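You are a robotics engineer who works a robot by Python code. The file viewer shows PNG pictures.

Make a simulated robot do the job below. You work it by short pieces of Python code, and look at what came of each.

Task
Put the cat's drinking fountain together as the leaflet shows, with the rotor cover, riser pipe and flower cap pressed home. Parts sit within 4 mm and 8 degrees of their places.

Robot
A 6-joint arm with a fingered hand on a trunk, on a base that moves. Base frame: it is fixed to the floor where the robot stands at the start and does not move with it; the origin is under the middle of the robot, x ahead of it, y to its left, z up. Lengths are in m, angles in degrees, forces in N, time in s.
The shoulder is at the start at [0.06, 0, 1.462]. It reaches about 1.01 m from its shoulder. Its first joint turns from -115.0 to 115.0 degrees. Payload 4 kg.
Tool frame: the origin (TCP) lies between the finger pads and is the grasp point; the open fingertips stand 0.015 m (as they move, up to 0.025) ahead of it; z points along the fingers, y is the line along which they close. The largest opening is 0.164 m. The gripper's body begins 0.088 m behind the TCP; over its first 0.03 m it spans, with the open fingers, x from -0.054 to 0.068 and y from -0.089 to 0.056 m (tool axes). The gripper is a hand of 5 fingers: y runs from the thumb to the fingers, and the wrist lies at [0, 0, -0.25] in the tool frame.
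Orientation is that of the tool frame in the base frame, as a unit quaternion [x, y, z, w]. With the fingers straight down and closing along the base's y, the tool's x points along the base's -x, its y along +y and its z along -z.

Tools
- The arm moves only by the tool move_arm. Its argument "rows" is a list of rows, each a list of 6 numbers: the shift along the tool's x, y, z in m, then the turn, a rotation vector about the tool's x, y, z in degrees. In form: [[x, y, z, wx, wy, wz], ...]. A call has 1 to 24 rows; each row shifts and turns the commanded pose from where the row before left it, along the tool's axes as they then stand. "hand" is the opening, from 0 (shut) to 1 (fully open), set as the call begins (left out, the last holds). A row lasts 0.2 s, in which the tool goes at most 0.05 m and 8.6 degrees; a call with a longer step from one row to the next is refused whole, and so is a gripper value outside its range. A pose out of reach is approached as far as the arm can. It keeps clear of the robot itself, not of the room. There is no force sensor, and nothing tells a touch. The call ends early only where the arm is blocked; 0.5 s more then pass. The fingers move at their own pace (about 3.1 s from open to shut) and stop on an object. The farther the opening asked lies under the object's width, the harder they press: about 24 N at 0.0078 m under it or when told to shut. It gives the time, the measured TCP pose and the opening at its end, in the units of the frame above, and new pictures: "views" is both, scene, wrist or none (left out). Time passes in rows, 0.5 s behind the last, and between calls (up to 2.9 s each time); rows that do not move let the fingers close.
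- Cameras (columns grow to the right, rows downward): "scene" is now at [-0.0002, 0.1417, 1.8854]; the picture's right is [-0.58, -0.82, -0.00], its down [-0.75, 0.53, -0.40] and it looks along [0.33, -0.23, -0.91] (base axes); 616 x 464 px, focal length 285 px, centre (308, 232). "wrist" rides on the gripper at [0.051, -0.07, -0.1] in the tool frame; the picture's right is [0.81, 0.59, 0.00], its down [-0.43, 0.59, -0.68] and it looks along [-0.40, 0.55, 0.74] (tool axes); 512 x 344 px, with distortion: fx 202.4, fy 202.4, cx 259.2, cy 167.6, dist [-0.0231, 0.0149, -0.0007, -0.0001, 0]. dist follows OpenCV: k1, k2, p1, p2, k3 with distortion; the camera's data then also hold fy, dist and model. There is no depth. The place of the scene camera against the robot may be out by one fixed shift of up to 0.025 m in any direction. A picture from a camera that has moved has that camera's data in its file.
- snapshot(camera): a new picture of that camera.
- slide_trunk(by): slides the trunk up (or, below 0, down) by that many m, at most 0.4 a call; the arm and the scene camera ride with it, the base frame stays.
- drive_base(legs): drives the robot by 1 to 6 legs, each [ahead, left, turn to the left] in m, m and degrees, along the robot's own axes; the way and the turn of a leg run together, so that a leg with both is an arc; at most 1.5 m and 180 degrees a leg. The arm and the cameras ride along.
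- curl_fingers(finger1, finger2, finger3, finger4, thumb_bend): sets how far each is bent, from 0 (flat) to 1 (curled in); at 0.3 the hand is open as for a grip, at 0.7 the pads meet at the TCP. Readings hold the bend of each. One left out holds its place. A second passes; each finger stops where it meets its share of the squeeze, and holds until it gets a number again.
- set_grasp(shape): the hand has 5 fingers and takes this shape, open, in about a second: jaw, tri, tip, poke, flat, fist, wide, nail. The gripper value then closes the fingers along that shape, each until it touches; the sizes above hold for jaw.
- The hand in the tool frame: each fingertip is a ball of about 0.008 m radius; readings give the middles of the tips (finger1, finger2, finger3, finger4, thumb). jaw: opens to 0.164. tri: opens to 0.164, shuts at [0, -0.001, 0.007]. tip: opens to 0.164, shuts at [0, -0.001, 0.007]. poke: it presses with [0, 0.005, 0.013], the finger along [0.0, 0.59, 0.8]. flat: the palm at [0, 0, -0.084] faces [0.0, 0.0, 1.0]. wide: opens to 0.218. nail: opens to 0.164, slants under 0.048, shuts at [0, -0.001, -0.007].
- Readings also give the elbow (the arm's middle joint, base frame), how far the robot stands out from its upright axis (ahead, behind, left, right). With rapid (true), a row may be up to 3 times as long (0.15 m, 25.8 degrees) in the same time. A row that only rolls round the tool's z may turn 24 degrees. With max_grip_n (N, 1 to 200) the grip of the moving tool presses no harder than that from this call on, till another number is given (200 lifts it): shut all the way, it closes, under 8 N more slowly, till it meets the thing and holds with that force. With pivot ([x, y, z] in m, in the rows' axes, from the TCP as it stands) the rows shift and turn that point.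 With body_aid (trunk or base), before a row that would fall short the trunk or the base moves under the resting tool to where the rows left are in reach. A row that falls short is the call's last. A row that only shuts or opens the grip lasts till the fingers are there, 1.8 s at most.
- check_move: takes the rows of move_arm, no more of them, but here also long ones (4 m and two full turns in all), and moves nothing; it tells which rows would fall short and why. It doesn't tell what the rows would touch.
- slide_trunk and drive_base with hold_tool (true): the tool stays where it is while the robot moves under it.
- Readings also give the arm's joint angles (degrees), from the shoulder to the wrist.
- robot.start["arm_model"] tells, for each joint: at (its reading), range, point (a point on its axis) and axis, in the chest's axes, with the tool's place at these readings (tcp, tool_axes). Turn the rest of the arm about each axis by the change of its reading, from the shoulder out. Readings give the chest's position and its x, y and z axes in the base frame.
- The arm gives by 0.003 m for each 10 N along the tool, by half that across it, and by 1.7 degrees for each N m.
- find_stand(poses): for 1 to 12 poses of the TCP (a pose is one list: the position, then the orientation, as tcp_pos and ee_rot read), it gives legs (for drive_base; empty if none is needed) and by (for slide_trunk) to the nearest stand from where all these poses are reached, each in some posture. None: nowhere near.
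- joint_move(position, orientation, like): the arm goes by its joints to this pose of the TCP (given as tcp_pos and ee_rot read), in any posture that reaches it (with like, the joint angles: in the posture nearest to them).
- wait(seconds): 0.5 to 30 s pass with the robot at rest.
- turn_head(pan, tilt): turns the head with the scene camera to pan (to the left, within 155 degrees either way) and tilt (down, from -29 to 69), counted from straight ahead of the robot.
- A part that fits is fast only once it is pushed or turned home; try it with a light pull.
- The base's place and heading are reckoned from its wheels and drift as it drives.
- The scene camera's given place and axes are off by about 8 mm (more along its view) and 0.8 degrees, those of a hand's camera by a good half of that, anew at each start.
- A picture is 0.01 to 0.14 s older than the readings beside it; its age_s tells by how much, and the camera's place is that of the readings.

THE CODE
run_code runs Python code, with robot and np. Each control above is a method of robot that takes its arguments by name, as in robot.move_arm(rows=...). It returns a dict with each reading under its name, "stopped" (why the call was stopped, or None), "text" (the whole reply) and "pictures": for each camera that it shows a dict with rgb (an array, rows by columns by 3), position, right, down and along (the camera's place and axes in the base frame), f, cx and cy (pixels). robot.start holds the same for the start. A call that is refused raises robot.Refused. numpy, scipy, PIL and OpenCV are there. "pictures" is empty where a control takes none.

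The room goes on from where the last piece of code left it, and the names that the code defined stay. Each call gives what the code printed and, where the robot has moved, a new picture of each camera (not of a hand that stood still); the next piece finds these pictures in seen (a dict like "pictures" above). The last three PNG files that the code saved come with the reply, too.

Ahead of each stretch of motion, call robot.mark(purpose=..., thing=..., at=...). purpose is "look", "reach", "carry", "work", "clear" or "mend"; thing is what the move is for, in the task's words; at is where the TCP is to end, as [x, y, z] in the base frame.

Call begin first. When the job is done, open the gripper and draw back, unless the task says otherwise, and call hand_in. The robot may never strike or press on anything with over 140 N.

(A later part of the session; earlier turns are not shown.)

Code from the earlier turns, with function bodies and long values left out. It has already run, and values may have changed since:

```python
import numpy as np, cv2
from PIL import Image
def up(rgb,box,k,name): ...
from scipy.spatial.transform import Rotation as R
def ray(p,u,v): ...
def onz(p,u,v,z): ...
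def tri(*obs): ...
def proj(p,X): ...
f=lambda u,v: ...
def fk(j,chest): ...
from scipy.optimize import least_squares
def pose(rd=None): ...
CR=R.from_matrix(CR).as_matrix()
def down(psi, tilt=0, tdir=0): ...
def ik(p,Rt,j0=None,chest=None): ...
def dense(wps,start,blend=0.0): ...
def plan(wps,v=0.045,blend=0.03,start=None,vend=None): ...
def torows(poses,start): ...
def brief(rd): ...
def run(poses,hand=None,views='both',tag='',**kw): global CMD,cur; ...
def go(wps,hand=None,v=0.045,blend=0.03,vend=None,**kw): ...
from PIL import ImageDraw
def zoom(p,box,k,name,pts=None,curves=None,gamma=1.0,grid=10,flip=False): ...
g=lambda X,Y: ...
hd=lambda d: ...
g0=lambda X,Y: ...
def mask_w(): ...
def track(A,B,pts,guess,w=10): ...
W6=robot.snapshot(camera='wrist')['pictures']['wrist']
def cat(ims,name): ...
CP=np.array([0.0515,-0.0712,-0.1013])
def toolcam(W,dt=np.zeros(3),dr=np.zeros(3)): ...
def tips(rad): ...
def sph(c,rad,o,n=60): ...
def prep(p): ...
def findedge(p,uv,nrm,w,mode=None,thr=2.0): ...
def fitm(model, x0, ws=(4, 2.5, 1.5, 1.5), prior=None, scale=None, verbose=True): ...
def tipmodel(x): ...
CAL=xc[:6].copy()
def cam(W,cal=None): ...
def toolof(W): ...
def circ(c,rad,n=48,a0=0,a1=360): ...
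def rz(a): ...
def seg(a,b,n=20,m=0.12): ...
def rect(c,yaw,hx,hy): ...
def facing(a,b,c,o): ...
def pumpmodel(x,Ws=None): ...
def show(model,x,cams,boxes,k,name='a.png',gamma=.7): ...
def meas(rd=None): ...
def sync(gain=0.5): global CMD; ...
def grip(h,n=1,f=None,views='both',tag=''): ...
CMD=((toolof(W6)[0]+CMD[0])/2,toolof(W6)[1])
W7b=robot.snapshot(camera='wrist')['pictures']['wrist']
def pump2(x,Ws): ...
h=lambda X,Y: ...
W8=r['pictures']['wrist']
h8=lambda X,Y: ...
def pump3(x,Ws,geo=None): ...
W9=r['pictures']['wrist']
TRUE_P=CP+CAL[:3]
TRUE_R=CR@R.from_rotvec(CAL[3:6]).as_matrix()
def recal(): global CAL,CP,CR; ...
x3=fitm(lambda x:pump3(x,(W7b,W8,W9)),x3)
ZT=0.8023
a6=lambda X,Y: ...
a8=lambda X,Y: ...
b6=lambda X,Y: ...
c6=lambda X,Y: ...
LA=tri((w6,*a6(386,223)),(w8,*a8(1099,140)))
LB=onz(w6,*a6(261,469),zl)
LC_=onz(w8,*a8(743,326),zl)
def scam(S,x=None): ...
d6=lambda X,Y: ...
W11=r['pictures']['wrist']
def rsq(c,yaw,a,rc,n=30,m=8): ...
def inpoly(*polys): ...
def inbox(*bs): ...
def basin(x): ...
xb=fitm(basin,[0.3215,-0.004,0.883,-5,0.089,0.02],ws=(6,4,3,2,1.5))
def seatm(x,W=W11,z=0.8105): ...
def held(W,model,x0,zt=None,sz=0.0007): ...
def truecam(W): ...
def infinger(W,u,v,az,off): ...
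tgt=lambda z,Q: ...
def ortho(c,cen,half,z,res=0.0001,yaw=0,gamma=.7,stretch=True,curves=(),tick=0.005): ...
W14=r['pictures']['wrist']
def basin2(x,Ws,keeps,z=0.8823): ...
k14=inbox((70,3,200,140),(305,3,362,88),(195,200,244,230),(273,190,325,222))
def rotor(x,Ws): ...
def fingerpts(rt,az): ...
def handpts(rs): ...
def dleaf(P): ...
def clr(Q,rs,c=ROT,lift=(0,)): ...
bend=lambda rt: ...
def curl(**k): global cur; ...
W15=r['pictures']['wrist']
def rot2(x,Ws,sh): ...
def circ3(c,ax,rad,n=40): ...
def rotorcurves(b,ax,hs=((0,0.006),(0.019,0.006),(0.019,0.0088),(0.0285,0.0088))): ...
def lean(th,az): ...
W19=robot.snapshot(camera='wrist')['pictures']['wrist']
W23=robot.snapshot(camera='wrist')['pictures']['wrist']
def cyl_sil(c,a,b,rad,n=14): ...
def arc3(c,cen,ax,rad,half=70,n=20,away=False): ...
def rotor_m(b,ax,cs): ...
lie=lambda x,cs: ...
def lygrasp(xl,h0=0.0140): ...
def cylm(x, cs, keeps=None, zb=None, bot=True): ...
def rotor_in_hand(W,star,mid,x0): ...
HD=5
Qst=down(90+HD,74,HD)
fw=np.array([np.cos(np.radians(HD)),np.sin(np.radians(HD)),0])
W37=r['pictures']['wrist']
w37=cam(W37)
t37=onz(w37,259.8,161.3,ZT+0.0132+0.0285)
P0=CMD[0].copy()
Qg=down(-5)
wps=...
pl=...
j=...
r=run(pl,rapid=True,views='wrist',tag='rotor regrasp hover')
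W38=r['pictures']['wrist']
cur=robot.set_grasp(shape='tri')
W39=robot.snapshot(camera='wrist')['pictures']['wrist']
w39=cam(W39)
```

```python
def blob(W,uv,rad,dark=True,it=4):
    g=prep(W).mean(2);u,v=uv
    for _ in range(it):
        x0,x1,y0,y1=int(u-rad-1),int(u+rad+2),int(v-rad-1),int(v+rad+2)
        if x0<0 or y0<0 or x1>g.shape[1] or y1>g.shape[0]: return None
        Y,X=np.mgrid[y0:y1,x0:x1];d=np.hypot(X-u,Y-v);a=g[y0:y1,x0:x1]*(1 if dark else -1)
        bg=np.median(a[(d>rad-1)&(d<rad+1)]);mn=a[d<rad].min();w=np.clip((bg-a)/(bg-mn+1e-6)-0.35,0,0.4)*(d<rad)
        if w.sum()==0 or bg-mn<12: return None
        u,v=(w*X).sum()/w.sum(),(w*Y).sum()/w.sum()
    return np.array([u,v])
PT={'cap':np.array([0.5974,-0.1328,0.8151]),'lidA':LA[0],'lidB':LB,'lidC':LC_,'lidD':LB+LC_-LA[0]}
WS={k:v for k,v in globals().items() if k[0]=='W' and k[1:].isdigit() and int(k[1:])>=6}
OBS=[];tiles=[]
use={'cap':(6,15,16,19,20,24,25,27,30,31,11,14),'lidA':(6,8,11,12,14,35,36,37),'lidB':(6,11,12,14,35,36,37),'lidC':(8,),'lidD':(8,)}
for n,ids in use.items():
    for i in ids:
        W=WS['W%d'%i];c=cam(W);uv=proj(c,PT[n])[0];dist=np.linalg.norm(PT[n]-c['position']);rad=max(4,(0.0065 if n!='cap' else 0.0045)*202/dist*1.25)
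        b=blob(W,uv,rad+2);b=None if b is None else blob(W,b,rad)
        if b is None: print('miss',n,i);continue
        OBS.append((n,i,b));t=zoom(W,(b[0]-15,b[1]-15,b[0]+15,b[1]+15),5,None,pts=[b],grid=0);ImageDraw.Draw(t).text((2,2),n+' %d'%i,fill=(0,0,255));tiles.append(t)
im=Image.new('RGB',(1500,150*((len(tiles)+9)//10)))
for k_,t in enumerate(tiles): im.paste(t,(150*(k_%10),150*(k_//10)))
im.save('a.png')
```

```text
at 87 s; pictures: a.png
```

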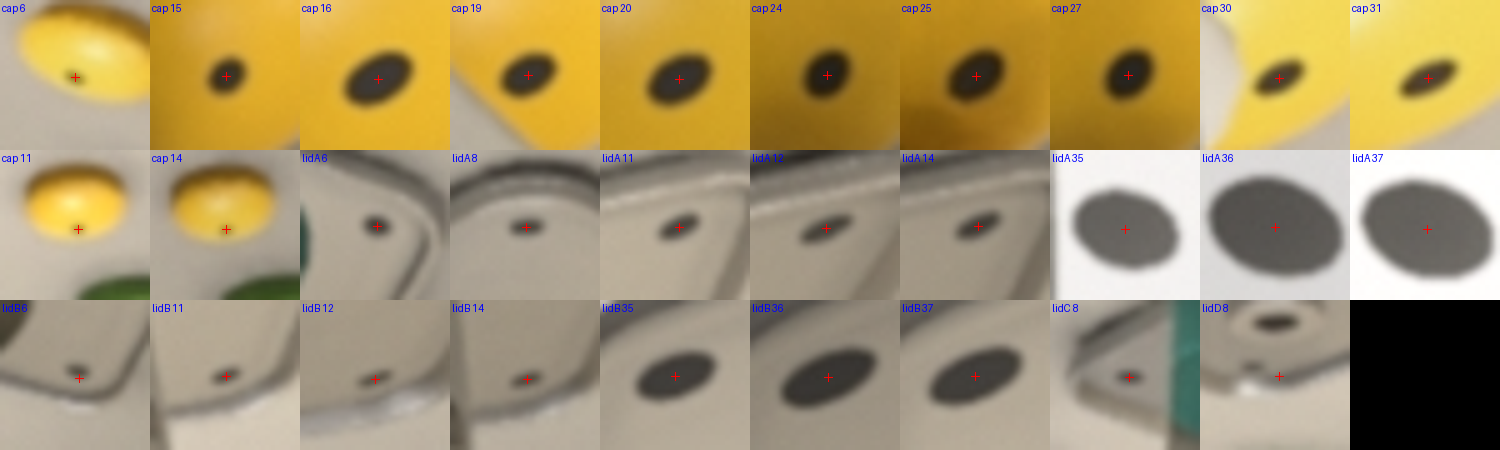

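```python
OBS=[o for o in OBS if (o[0],o[1]) not in(('lidB',6),('lidC',8),('lidD',8))]
OBS+=[('star',37,np.array([259.8,161.3])),('star',39,blob(W39,(258.7,108.5),3.5,dark=False))];PT['star']=t37
PT.pop('lidC');PT.pop('lidD')
recal()
def bundle(tipw=1.0):
    names=list(PT);ids=sorted({o[1] for o in OBS})
    def res(x):
        cal=x[:6];pts=dict(zip(names,x[6:6+3*len(names)].reshape(-1,3)));dv=dict(zip(ids,x[6+3*len(names):].reshape(-1,6)));out=[]
        for n,i,uv in OBS:
            c=cam(WS['W%d'%i],cal);d=dv[i];c['position']=c['position']+d[:3];Rr=R.from_rotvec(d[3:])
            for k in('right','down','along'): c[k]=Rr.apply(c[k])
            out.append((proj(c,pts[n])[0]-uv)/0.25)
        for d in dv.values(): out.append(np.r_[d[:3]/0.0005,d[3:]/0.0012])
        # fingertip fit: the tips' pixels stay where they were found
        T_=np.vstack([tips(0.0528),tips(0.09)[[0,2,4]]]);c0=truecam(W6);M=CR@R.from_rotvec(cal[3:]).as_matrix()
        c1=dict(c0);c1.update(position=CP+cal[:3],right=M[:,0],down=M[:,1],along=M[:,2])
        out.append(((proj(c1,T_)-proj(c0,T_))/1.2*tipw).ravel());out.append(np.r_[cal[:3]/0.004,cal[3:]/0.008])
        return np.concatenate(out)
    x0=np.r_[CAL,np.concatenate([PT[n] for n in names]),np.zeros(6*len(ids))]
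    o=least_squares(res,x0,x_scale=0.001);cov=np.linalg.inv(o.jac.T@o.jac);x=o.x;dv=x[6+3*len(names):].reshape(-1,6)
    print('cal mm',np.round(x[:3]*1000,2),'deg',np.round(np.degrees(x[3:6]),2),'sd',np.round(np.sqrt(np.diag(cov)[:6])*[1000,1000,1000,57,57,57],2),'chi2',round(2*o.cost),'dof',len(o.fun)-len(x))
    print(dict(zip(names,x[6:6+3*len(names)].reshape(-1,3))),'view sd',np.round(dv.std(0)*[1000,1000,1000,57,57,57],2));return x
xa=bundle(0.0);xb_=bundle(1.0)
```

```text
CP [ 0.0507 -0.0707 -0.1016] [0.001  0.0008 0.0008] 30
[0.0021 0.0005 0.0007] [0.452  0.0648 0.3208]
cal mm [ 3.4  -1.56 -1.07] deg [-0.17 -0.21  0.16] sd [0.32 0.43 0.69 0.08 0.09 0.09] chi2 32 dof 60
{'cap': array([ 0.5977, -0.1365,  0.8201]), 'lidA': array([0.5474, 0.1437, 0.81  ]), 'lidB': array([0.6696, 0.0929, 0.81  ]), 'star': array([0.6041, 0.2253, 0.8472])} view sd [0.35 0.36 0.25 0.02 0.02 0.02]
cal mm [ 3.69 -0.57  0.6 ] deg [-0.21 -0.29  0.14] sd [0.27 0.3  0.41 0.07 0.09 0.07] chi2 53 dof 60
{'cap': array([ 0.5981, -0.1369,  0.8191]), 'lidA': array([0.5487, 0.1436, 0.8081]), 'lidB': array([0.6716, 0.0927, 0.8078]), 'star': array([0.604 , 0.2245, 0.8474])} view sd [0.38 0.42 0.29 0.03 0.03 0.02]
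at 87 s; pictures: none, as the robot has not moved
```

```python
def setcal(c):
    global CAL,TRUE_P,TRUE_R
    CAL=np.array(c[:6]);TRUE_P=CP+CAL[:3];TRUE_R=CR@R.from_rotvec(CAL[3:]).as_matrix()
def podm(x,cs): return cylm(x[:4],cs,zb=x[4])
for cc in(xa,xb_):
    setcal(cc)
    x3=fitm(lambda x:pump3(x,(W7b,W8,W9)),x3);print(' pump top',x3[2],'table',x3[2]-x3[6])
    fitm(lambda x:podm(x,[cam(W15),cam(W23),cam(W19)]),[0.4876,-0.2377,0.8165,0.021,0.803],ws=(3,2,1.5))
    xh=fitm(lambda x:pump3(x,(W11,),x3[4:]),[0.323,0.015,0.915,85]);p,Q=toolof(W11);print(' pump in tool',Q.inv().apply(xh[:3]-p))
    xq=fitm(lambda x:pump3(x,(W14,),x3[4:]),[0.3235,0.013,0.835,85.2])
```

```text
fit [ 0.4406  0.27    0.829  56.1563  0.0285  0.0175  0.0248  0.0101  0.0171
  0.0071  0.005 ] n 557 med res px 0.31
 pump top 0.8290117452390927 table 0.804228547782432
fit [ 0.487  -0.2386  0.8169  0.0207  0.8038] n 216 med res px 0.49
fit [ 0.3211  0.0158  0.9175 85.2794] n 185 med res px 0.38
 pump in tool [ 0.0017 -0.0025 -0.0029]
fit [ 0.3217  0.0134  0.8391 85.531 ] n 170 med res px 0.41
fit [ 0.4412  0.27    0.8278 56.1962  0.0284  0.0173  0.0246  0.01    0.0171
  0.0071  0.005 ] n 559 med res px 0.27
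 pump top 0.8277679926725553 table 0.8031844868385949
fit [ 0.4874 -0.2377  0.8187  0.0213  0.8054] n 215 med res px 0.24
fit [ 0.3216  0.0163  0.9165 85.3584] n 185 med res px 0.37
 pump in tool [ 0.0022 -0.002  -0.002 ]
fit [ 0.3215  0.0145  0.8403 85.2059] n 160 med res px 0.37
at 87 s; pictures: none, as the robot has not moved
```

```python
setcal(xb_);ZT=0.803;PGEO=x3[4:]*1.015
def sync(gain=0.7):
    global CMD
    W=cur['pictures'].get('wrist') if cur.get('pictures') else None
    if W is None: W=robot.snapshot(camera='wrist')['pictures']['wrist']
    p2,Q=toolof(W);p=0.8*p2+0.2*pose()[0]
    CMD=(CMD[0]+gain*(p-CMD[0]),R.from_rotvec(gain*(Q*CMD[1].inv()).as_rotvec())*CMD[1])
sync()
st=onz(cam(W39),*OBS[-1][2],0.8474);print(st)
tg=np.r_[st[:2],0.847]
zs=[0.905,0.897,0.889,0.882,0.876,0.871,0.867,0.863,0.859,0.855,0.852,0.849,0.847]
P0=CMD[0].copy()
r=run([(np.r_[tg[:2]+(P0-tg)[:2]*max(0,1-(i+1)/5),z],Qg) for i,z in enumerate(zs)],hand=0.18,views='wrist',tag='rotor tri down',max_grip_n=6)
W40=r['pictures']['wrist'];w40=cam(W40);p,Q=toolof(W40);print(r['fingertips'],p)
zoom(W40,(215,105,305,195),10,'a.png',gamma=.7,curves=[proj(w40,circ([p[0],p[1],z],rr)) for z,rr in((0.8189,0.006),(0.8474,0.009))])
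```

```text
[0.6037 0.2254 0.8474]
t 90.0 tcp [0.6043 0.2244 0.8464] err mm [ 0.6 -1.  -0.6] rot err [-0.2  0.2 -0.4] w 0.0328 j [-30.1, 69.0, 0.0, 72.2, 0.2, 38.9, -54.9] chest z 1.2992 stopped None
[[0.1129, -0.0369, -0.011], [0.0128, 0.0172, 0.0059], [-0.0124, 0.0176, 0.0059], [-0.1132, -0.0378, -0.0114], [0.0003, -0.0234, 0.0052]] [0.6035 0.2264 0.846 ]
at 90 s; pictures: scene, wrist, a.png
```

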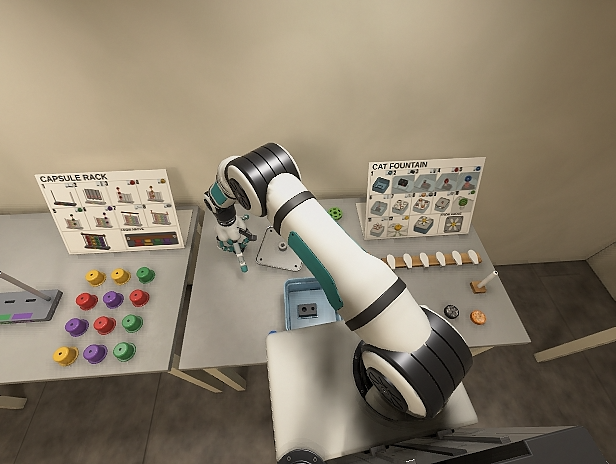

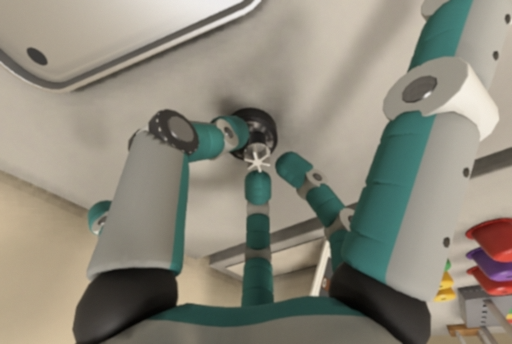

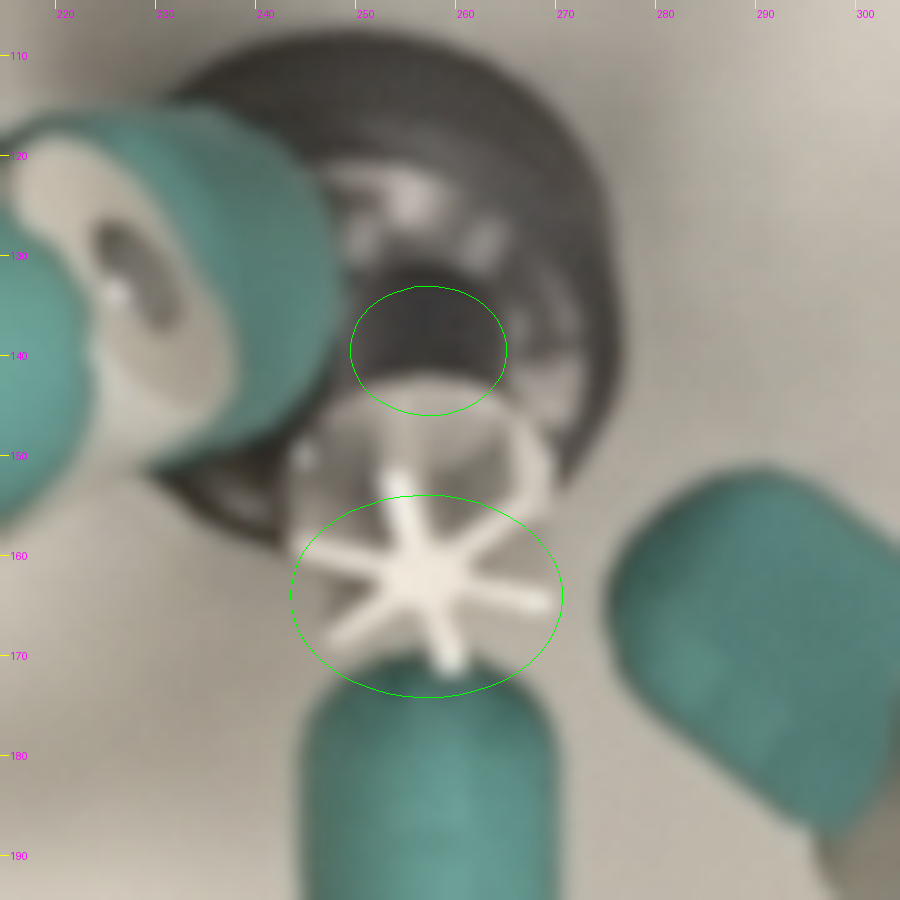

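```python
r=grip(0.06,f=6,views='wrist',tag='rotor tri grip');W41=r['pictures']['wrist'];print(r['fingertips'])
cat([zoom(W40,(225,115,295,185),12,None,gamma=.7),zoom(W41,(225,115,295,185),12,None,gamma=.7)],'a.png')
```

```text
t 91.2 tcp [0.604  0.2245 0.846 ] err mm [ 0.3 -0.9 -1. ] rot err [-0.2  0.2 -0.4] w 0.0164 j [-30.1, 69.0, 0.0, 72.2, 0.2, 38.9, -54.9] chest z 1.2992 stopped None
bend [0.14, 0.67, 0.67, 0.14, 0.66] tips r [109.2  15.7  14.3 109.2  14.3] z [-3.3  5.6  5.9 -3.1  6.3]
[[0.1037, -0.0341, -0.0033], [0.0093, 0.0127, 0.0056], [-0.0081, 0.0118, 0.0059], [-0.1039, -0.0337, -0.0031], [0.0002, -0.0143, 0.0063]]
at 91 s; pictures: scene, wrist, a.png
```

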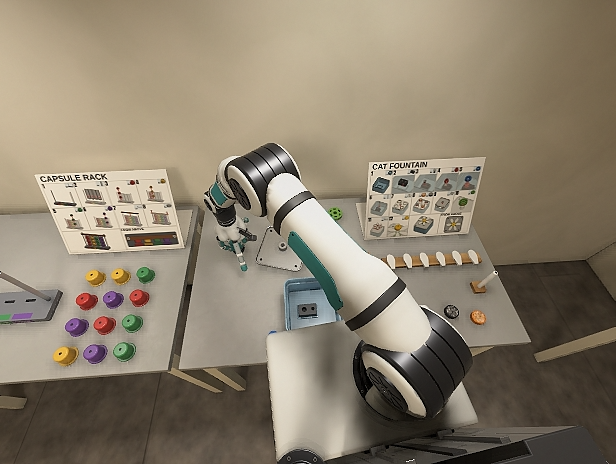

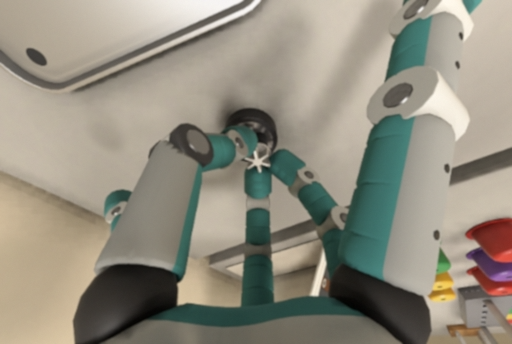

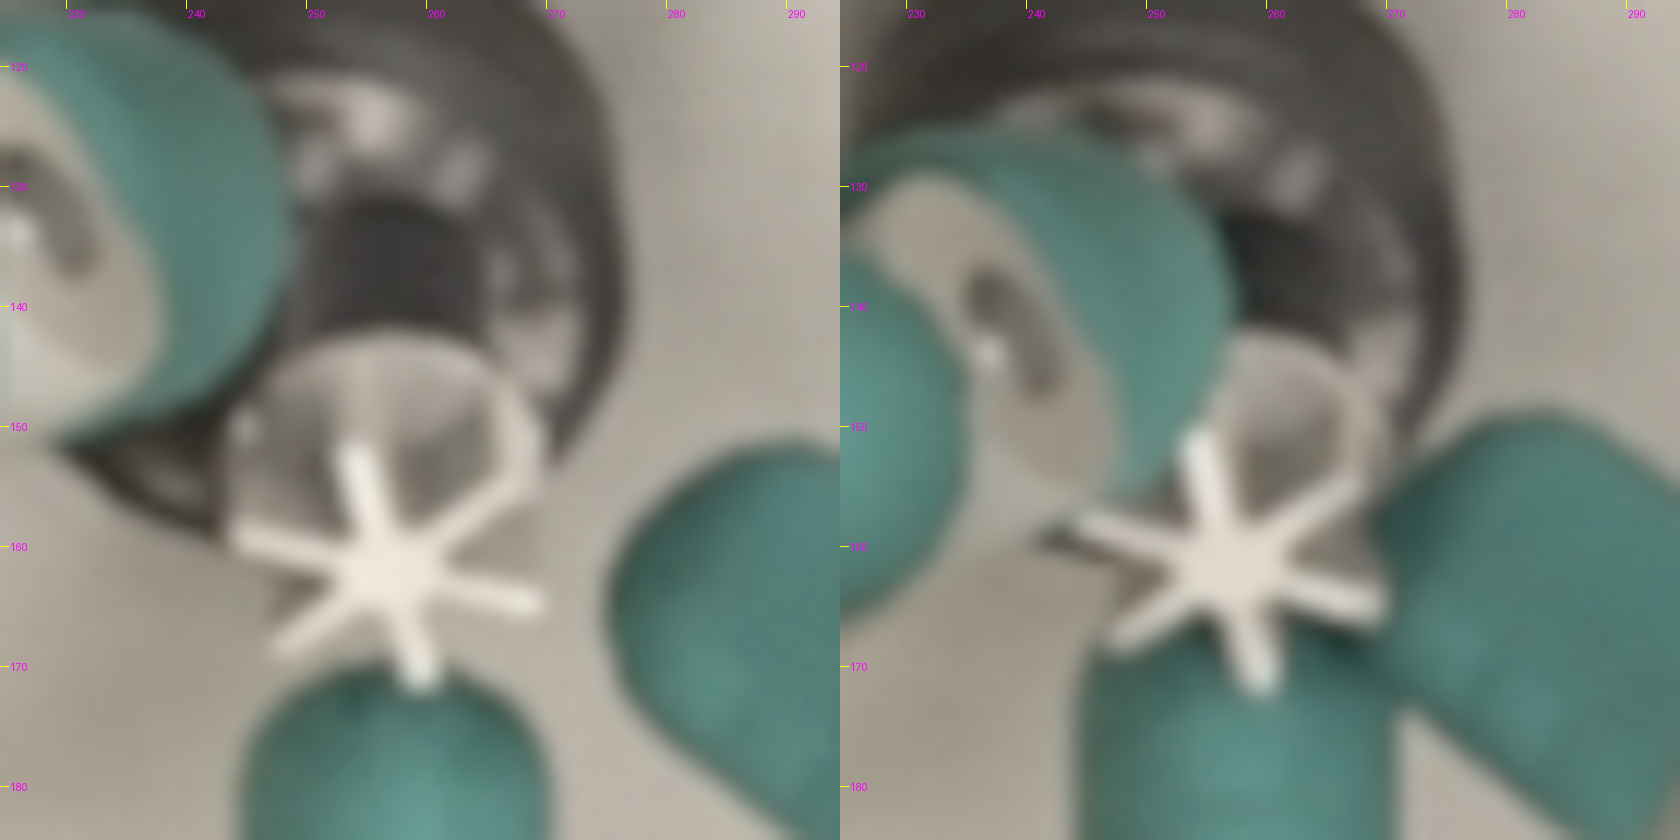

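```python
for W,nm,pip in((W40,'r119',(421,89)),(W41,'r109',(398,94.5))): print(nm,'PIP',infinger(W,*pip,-18,0.0105))
print('DIP r109',infinger(W41,414,9,-18,0.009))
def fingerpts(rt,az):
    rr=[8,16,24,35.6,52.8,90,109,119]
    f=lambda v:np.interp(rt*1000,rr,v)/1000
    J=np.array([[0.041,-0.097],[f([47,52,57,62.7,70.2,73.5,78,85]),f([-40,-41,-42.5,-44,-48.3,-49.9,-53,-59])],[f([25,33,41,52.3,65.3,85.1,97,106]),f([-11,-11,-11,-11,-14.1,-17.9,-25,-32])],[rt,f([6,6,6,6,7,7,-3,-11])]])
    rad=[0.011,0.0105,0.009,0.008];P=[];Rr=[]
    for i in range(3):
        t=np.linspace(0,1,9)[:,None];P.append(J[i]*(1-t)+J[i+1]*t);Rr.append(rad[i]*(1-t[:,0])+rad[i+1]*t[:,0])
    P=np.vstack(P);a=np.radians(az)
    return np.stack([P[:,0]*np.cos(a),P[:,0]*np.sin(a),P[:,1]],1),np.concatenate(Rr)
BAS=np.array([0.3218,-0.0025]);BYAW=-5.1
def dbasin(X):
    L=rz(-BYAW).apply(X-np.r_[BAS,0]);q=np.abs(L[:,:2])-(0.086-0.017)
    d=np.linalg.norm(np.maximum(q,0),axis=1)+np.minimum(q.max(1),0)-0.017
    up_=np.hypot(np.maximum(np.abs(d+0.0015)-0.0015,0),np.maximum(L[:,2]-0.8835,0));lo=np.hypot(np.maximum(np.abs(d+0.004)-0.004,0),np.maximum(L[:,2]-0.862,0))
    return np.minimum(up_,lo)
for psi in(-5,-90,-100,-105,-110,-115,-120,-125,-135):
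    o=[]
    for ri in(0.109,0.119):
        P,Rr=handpts([ri,0.02,0.02,ri,0.02]);o.append(min((dbasin(np.array([0.3245,0.0237,z])+down(psi).apply(P))-Rr).min() for z in np.arange(0.845,0.92,0.005)))
    print(psi,np.round(np.array(o)*1000,1))
```

```text
r119 PIP [ 80.6 -55.1]
r109 PIP [ 77.1 -51.3]
DIP r109 [ 96.1 -22.9]
-5 [-9.6 -1.8]
-90 [-8.1 -8.5]
-100 [-4.1 -8.2]
-105 [ 0. -8.]
-110 [ 4.8 -3.6]
-115 [ 3.4 -2.7]
-120 [-3.8 -8.2]
-125 [-8.2 -8.5]
-135 [-8.9 -9.1]
at 91 s; pictures: none, as the robot has not moved
```

```python
robot.mark(purpose="carry",thing="rotor",at=[0.3245,0.0237,0.852])
Qw=down(-112);P0=CMD[0].copy();sync(0.5)
pl=[(P0+[0,0,0.004],Qg),(P0+[0,0,0.014],Qg)]
pl+=plan([(P0+[0,0,0.06],Qg),([0.46,0.125,0.945],down(-55)),([0.3245,0.0237,0.945],Qw),([0.3245,0.0237,0.895],Qw)],v=0.05,blend=0.03,start=pl[-1],vend=0.012);print(len(pl))
r=run(pl,rapid=True,tag='rotor over well');W42=r['pictures']['wrist'];w42=cam(W42);print(r['fingertips'])
xq=np.array([0.3235,0.0128,0.8335,85.3])
zoom(W42,(205,70,315,185),9,'a.png',gamma=.55,curves=[proj(c,P) for c,P,_,k in pump3(xq,(W42,),PGEO) if k is None])
```

```text
18
t 95.3 tcp [0.3241 0.0236 0.895 ] err mm [-0.4 -0.1  0. ] rot err [-0.1  0.1 -0. ] w 0.0162 j [-23.3, 38.9, 0.0, 141.6, -0.9, -0.4, 46.0] chest z 1.2989 stopped None
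[[0.0901, -0.0288, 0.0054], [0.0076, 0.0122, 0.0062], [-0.0081, 0.0118, 0.0059], [-0.0953, -0.0313, 0.0029], [0.0002, -0.0143, 0.0063]]
at 95 s; pictures: scene, wrist, a.png
```

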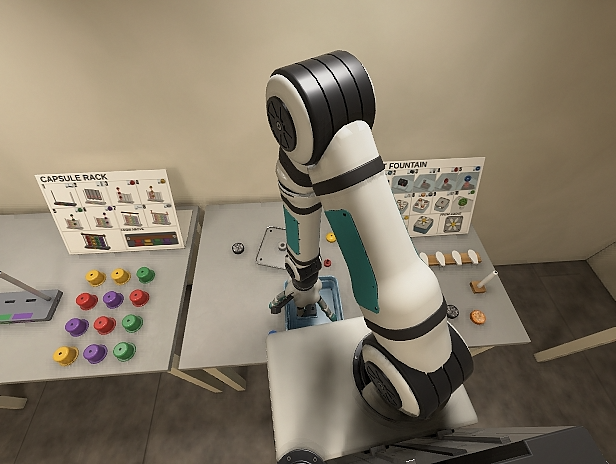

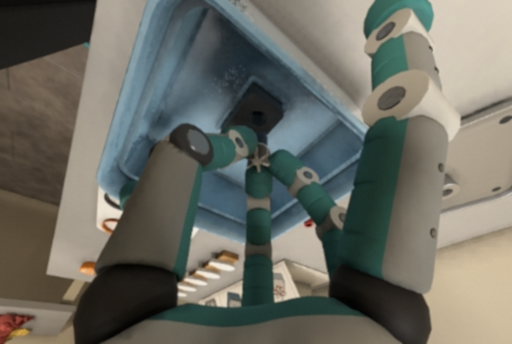

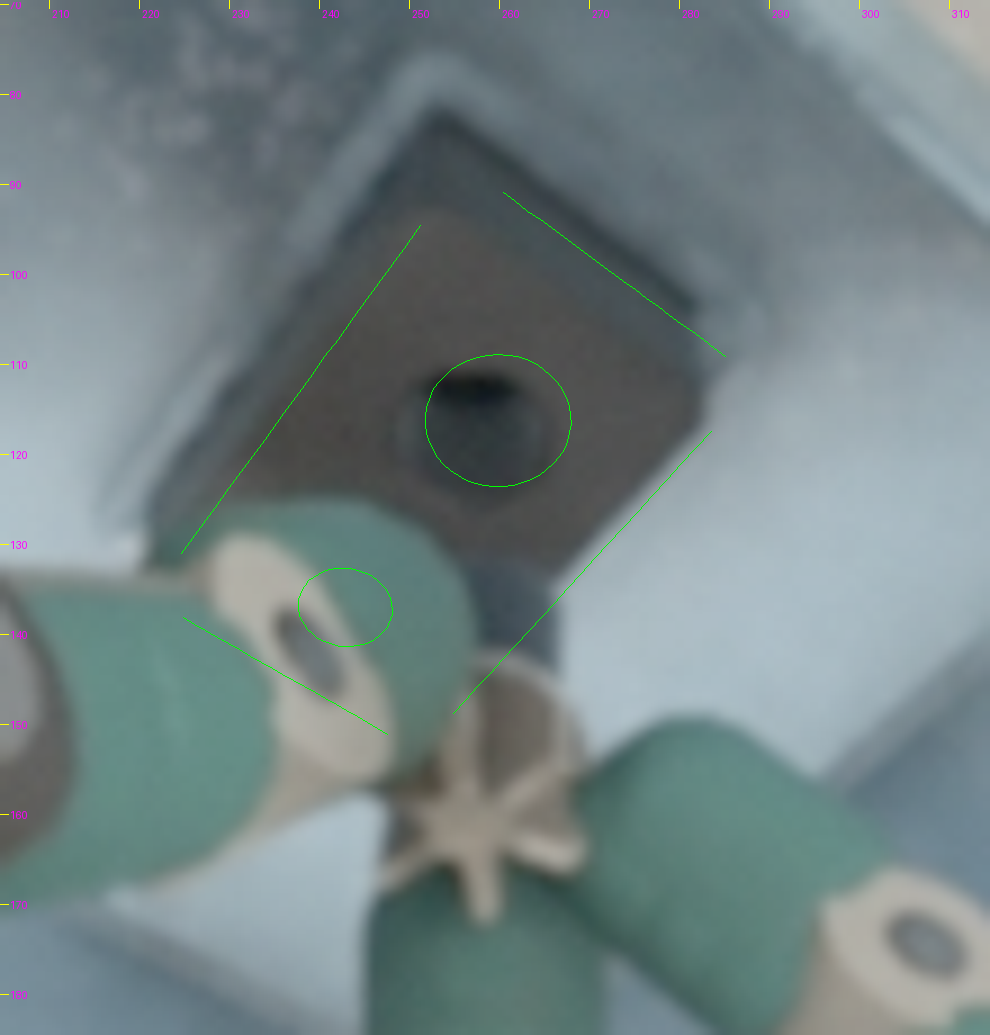

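```python
def masked(m,keeps):
    out=[]
    for c,P,mo,k in m:
        kf=keeps[id(c['rgb'])]
        out.append((c,P,mo,(lambda uv,kf=kf,k=k: kf(uv)&(True if k is None else k))))
    return out
def notin(*circles): return lambda uv: np.all([np.hypot(uv[:,0]-a,uv[:,1]-b)>c for a,b,c in circles],0)
keeps={id(W42['rgb']):lambda uv:(uv[:,1]<124)|((uv[:,0]>268)&(uv[:,1]<134)),id(W14['rgb']):notin((212,113,22),(305,102,21))}
def ptop(x,Ws,geo): return masked([m for m in pump3(x,Ws,geo) if m[3] is None],keeps)
xq=fitm(lambda x:ptop(x[:4],(W14,W42),PGEO*x[4]),[0.3228,0.011,0.8335,85.3,1.0],ws=(3,2,1.5))
geo=PGEO*xq[4]
x42=fitm(lambda x:ptop([x[0],x[1],xq[2],x[2]],(W42,),geo),xq[[0,1,3]],ws=(2,1.5))
wl=np.r_[x42[:2],xq[2]]+rz(x42[2]).apply([geo[3],0,0]);print('well',wl,'outlet',np.r_[x42[:2],xq[2]]-rz(x42[2]).apply([geo[4],0,0]), 'hole only',onz(w42,257.3,118.2,xq[2]))
ct=truecam(W42)
def attz(c,u,v,z):
    o,d=ray(c,u,v);return o+d*(z-o[2])/d[2]
print('star in tool',attz(ct,257.3,161.7,-0.0014))
xf=fitm(lambda x:[(ct,circ([x[0],x[1],0.0271],0.006,30,-54-90,-54+90),None,inbox((258,125,275,145)))],[0,0],ws=(2,1.5))
show(lambda x:ptop(x[:4],(W14,W42),PGEO*x[4]),xq,(W14,W42),((215,60,305,145),(210,70,300,155)),10,gamma=.55)
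```

```text
fit [ 0.3204  0.0151  0.8424 85.0472  0.9757] n 204 med res px 0.36
fit [ 0.3198  0.0153 83.3802] n 62 med res px 0.48
well [0.321  0.0251 0.8424] outlet [ 0.3179 -0.0015  0.8424] hole only [0.3208 0.0245 0.8424]
star in tool [ 0.0016 -0.002  -0.0014]
fit [0.0007 0.0013] n 11 med res px 0.21
at 95 s; pictures: a.png
```

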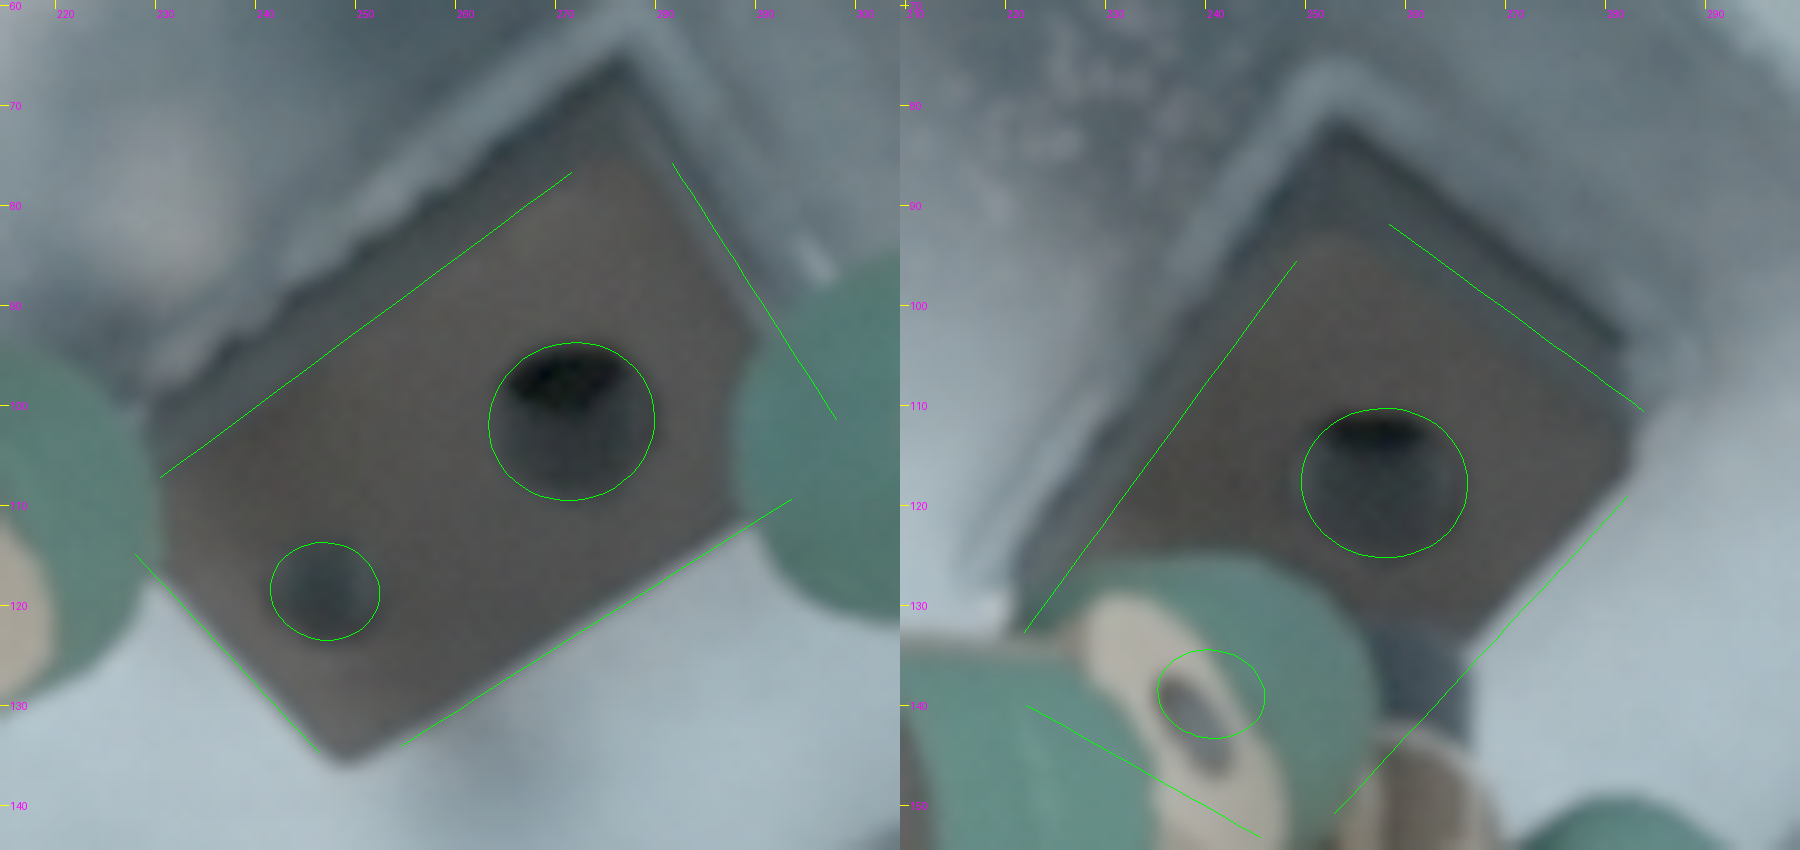

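```python
w14=cam(W14)
for nm,a,b in(('frame corner',(277.5,59.5),(252.7,75.5)),('top corner',(275,74.5),(253,92.5)),('well',(271.5,101.5),(257.6,118))):
    print(nm,tri((w14,*a),(w42,*b)),[ (onz(w14,*a,z)-onz(w42,*b,z))[:2]*1000 for z in((0.813,) if nm[0]=='f' else (0.834,))])
k42=inbox((95,3,150,200),(255,3,362,112),(275,195,335,262),(200,225,244,262))
def basin3(x,Ws,keeps):
    P=rsq([x[0],x[1],x[3]],x[2],x[4],x[5]);return [(cam(W),P,None,k) for W,k in zip(Ws,keeps)]
for W,k in((W14,k14),(W42,k42)): fitm(lambda x:basin3(np.r_[x,0.8835,0.086,0.017],(W,),(k,)),[0.3215,-0.003,-5.1],ws=(4,3,2,1.5))
xB=fitm(lambda x:basin3(x,(W14,W42),(k14,k42)),[0.3215,-0.003,-5.1,0.8835,0.086,0.017],ws=(4,3,2,1.5))
xb0=fitm(basin,xb,ws=(3,2,1.5))
show(lambda x:basin3(x,(W14,W42),(k14,k42)),xB,(W42,),((80,0,380,280),),4)
print(w14['position'],w42['position'])
```

```text
frame corner (array([0.3024, 0.0473, 0.8258]), [0.0002, 0.0002]) [array([1.7999, 2.2457])]
top corner (array([0.3071, 0.0402, 0.838 ]), [0.0002, 0.0002]) [array([0.0243, 1.1067])]
well (array([0.3207, 0.0252, 0.8431]), [0.0001, 0.0001]) [array([0.8236, 2.1746])]
fit [ 0.3207 -0.0056 -5.3968] n 69 med res px 0.2
fit [ 0.3216 -0.0051 -5.5528] n 77 med res px 0.33
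fit [ 0.3176  0.0011 -5.5047  0.8925  0.0812  0.0171] n 143 med res px 0.24
fit [ 0.3209 -0.0049  0.8855 -5.1019  0.0853  0.0179] n 111 med res px 0.21
[0.2574 0.0668 1.006 ] [0.278  0.0991 0.9961]
at 95 s; pictures: a.png
```

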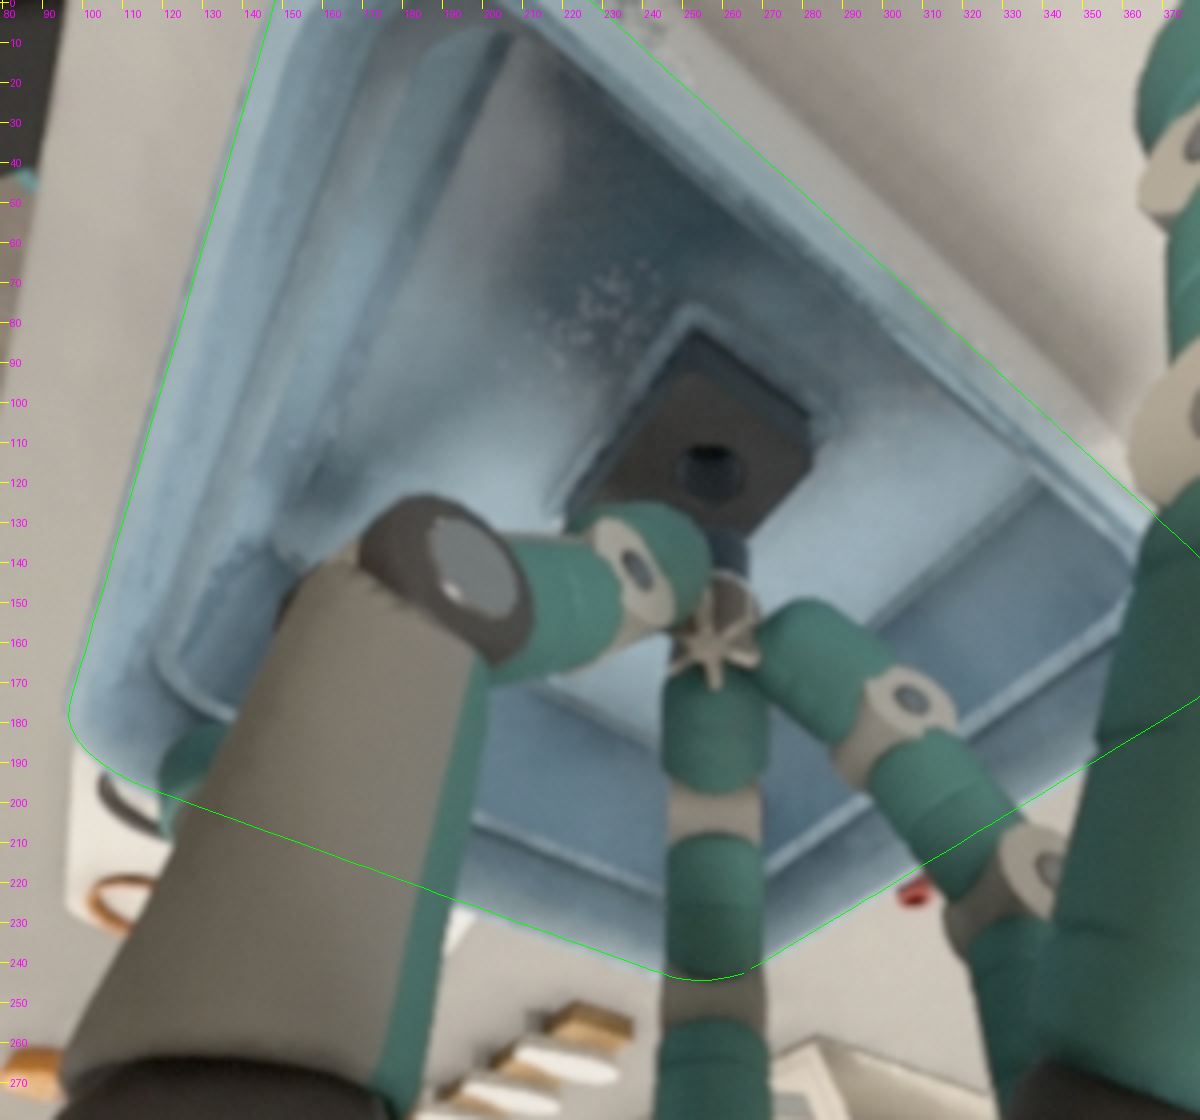

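```python
ZP=0.8345;WELL=onz(w42,257.6,118,ZP);print(WELL)
ft_h=np.array([0.0009,0.0005,0.0271]);st_h=np.array([0.0016,-0.002,-0.0014])
sync(0.8)
tg=WELL+[0,0,0.004]-Qw.apply(ft_h)
r=go([(tg+[0,0,0.012],Qw),(tg,Qw)],v=0.014,vend=0.004,blend=0.005,views='wrist',tag='rotor above well');W43=r['pictures']['wrist'];w43=cam(W43);print(r['fingertips'])
p,Q=toolof(W43);print(p+Q.apply(ft_h))
cat([zoom(W43,(235,110,290,170),15,None,gamma=.5),zoom(W43,(235,110,290,170),15,None,gamma=.5,curves=[proj(w43,circ(WELL,0.0072)),proj(w43,circ(p+Q.apply(ft_h),0.006))])],'a.png')
```

```text
[0.3232 0.021  0.8345]
t 96.7 tcp [0.3231 0.02   0.8649] err mm [ 0.7 -0.3 -0.7] rot err [ 0.2 -0.3  0.1] w 0.0157 j [-22.9, 44.9, 0.0, 139.8, -1.3, -5.2, 46.0] chest z 1.2988 stopped None
[[0.0951, -0.0317, 0.0021], [0.0076, 0.0122, 0.0062], [-0.0081, 0.0118, 0.0059], [-0.1034, -0.033, -0.002], [-0.0004, -0.0154, 0.0058]]
[0.3233 0.0217 0.8369]
at 97 s; pictures: scene, wrist, a.png
```

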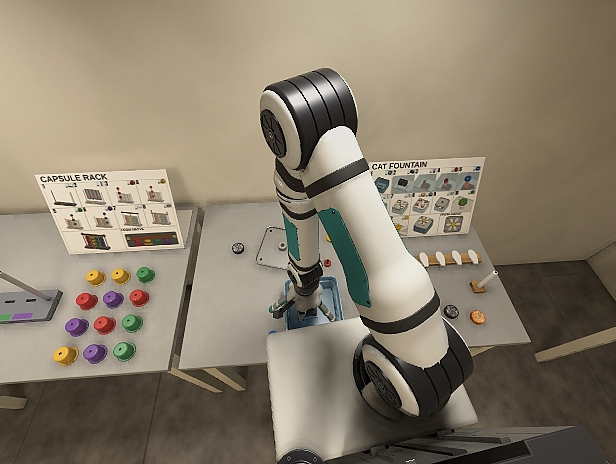

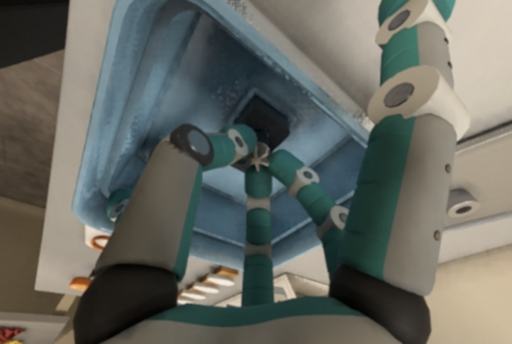

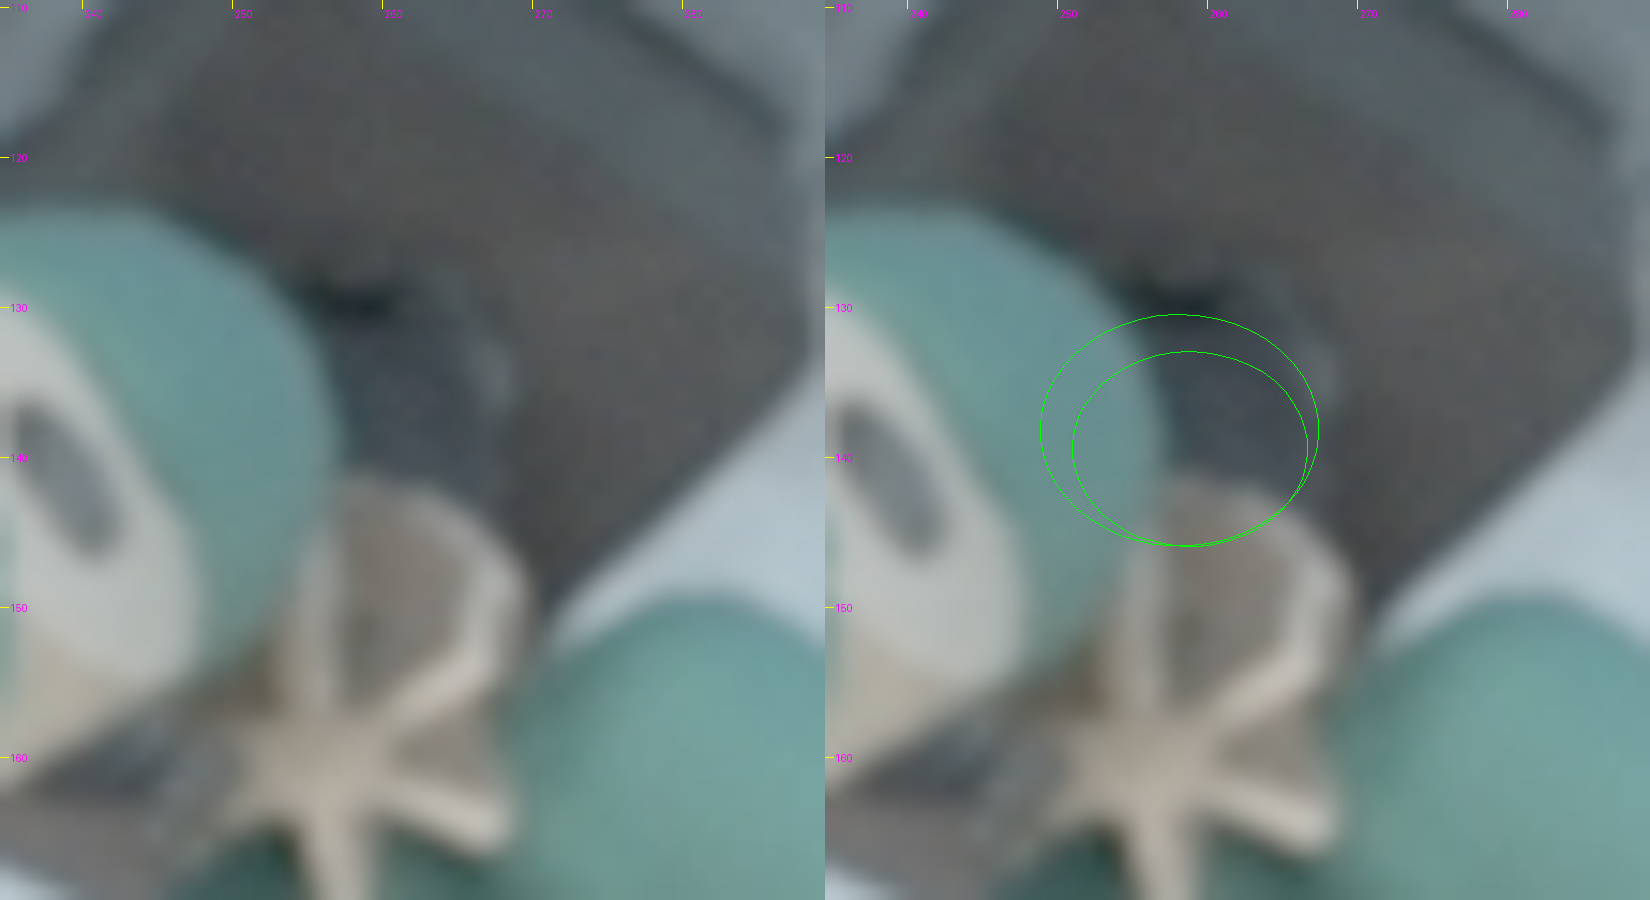

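```python
P0=CMD[0].copy();sh=Qw.apply([-0.0002,0.0009,0])
r=run([(P0+[0,0,-d]+sh*max(0,(d-0.004)/0.0105),Qw) for d in(0.002,0.004,0.006,0.009,0.012,0.0145)],views='wrist',tag='rotor in well');W44=r['pictures']['wrist'];print(r['fingertips'],toolof(W44)[0]-CMD[0])
cat([zoom(W43,(225,105,295,180),12,None,gamma=.5),zoom(W44,(225,105,295,180),12,None,gamma=.5)],'a.png')
```

```text
t 98.2 tcp [0.324  0.0194 0.8506] err mm [ 0.9 -0.4 -0.5] rot err [ 0.2 -0.3  0.1] w 0.0158 j [-22.6, 47.9, 0.0, 138.3, -1.2, -6.6, 45.7] chest z 1.2988 stopped None
[[0.0964, -0.0307, 0.0002], [0.0082, 0.0123, 0.006], [-0.0081, 0.0118, 0.0059], [-0.1034, -0.033, -0.002], [-0.0004, -0.0154, 0.0058]] [ 0.0008  0.0003 -0.0007]
at 98 s; pictures: scene, wrist, a.png
```

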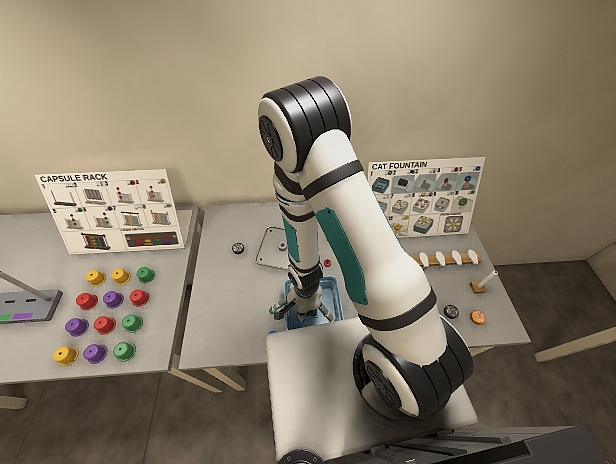

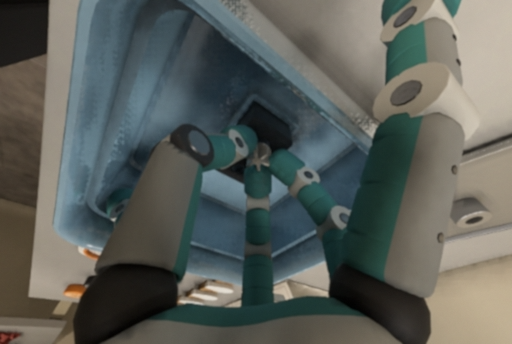

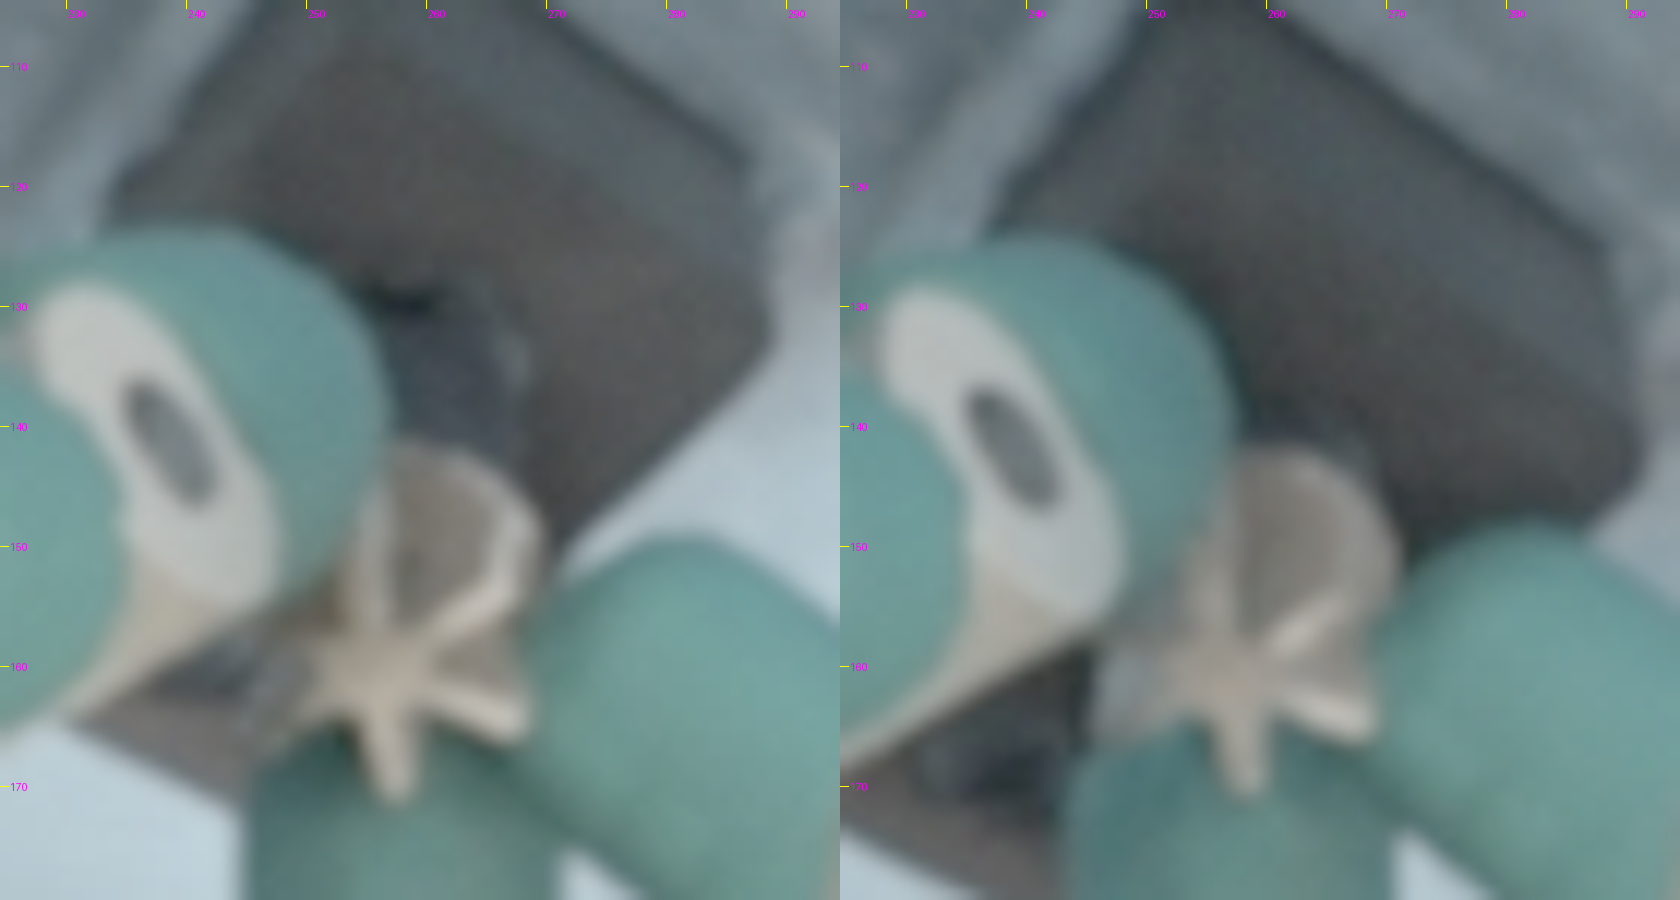

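```python
robot.mark(purpose="clear",thing="rotor",at=[0.323,0.020,0.90])
curl(finger2=bend(0.024),finger3=bend(0.024),thumb_bend=bend(0.024))
W45=robot.snapshot(camera='wrist')['pictures']['wrist']
r=go([(CMD[0]+[0,0,0.055],Qw)],v=0.03,tag='rotor placed');W46=r['pictures']['wrist'];w46=cam(W46);print(r['fingertips'])
cat([zoom(W45,(220,105,300,185),10,None,gamma=.5),zoom(W46,(215,70,305,160),9,None,gamma=.5)],'a.png')
```

```text
t 99.5 bend [0.21, 0.64, 0.65, 0.16, 0.63] tips r [101.2  20.   18.4 104.5  23.1] z [ 0.2  6.1  5.4 -1.   7.7]
t 100.7 tcp [0.3235 0.0208 0.9066] err mm [0.4 1.  0.5] rot err [ 0.1 -0.3  0.1] w 0.0814 j [-22.8, 36.4, 0.0, 143.2, -2.5, -0.1, 47.1] chest z 1.2988 stopped None
[[0.0964, -0.0307, 0.0002], [0.0138, 0.0198, 0.007], [-0.0138, 0.0194, 0.0066], [-0.0995, -0.0319, -0.001], [0.0004, -0.0231, 0.0077]]
at 101 s; pictures: scene, wrist, a.png
```

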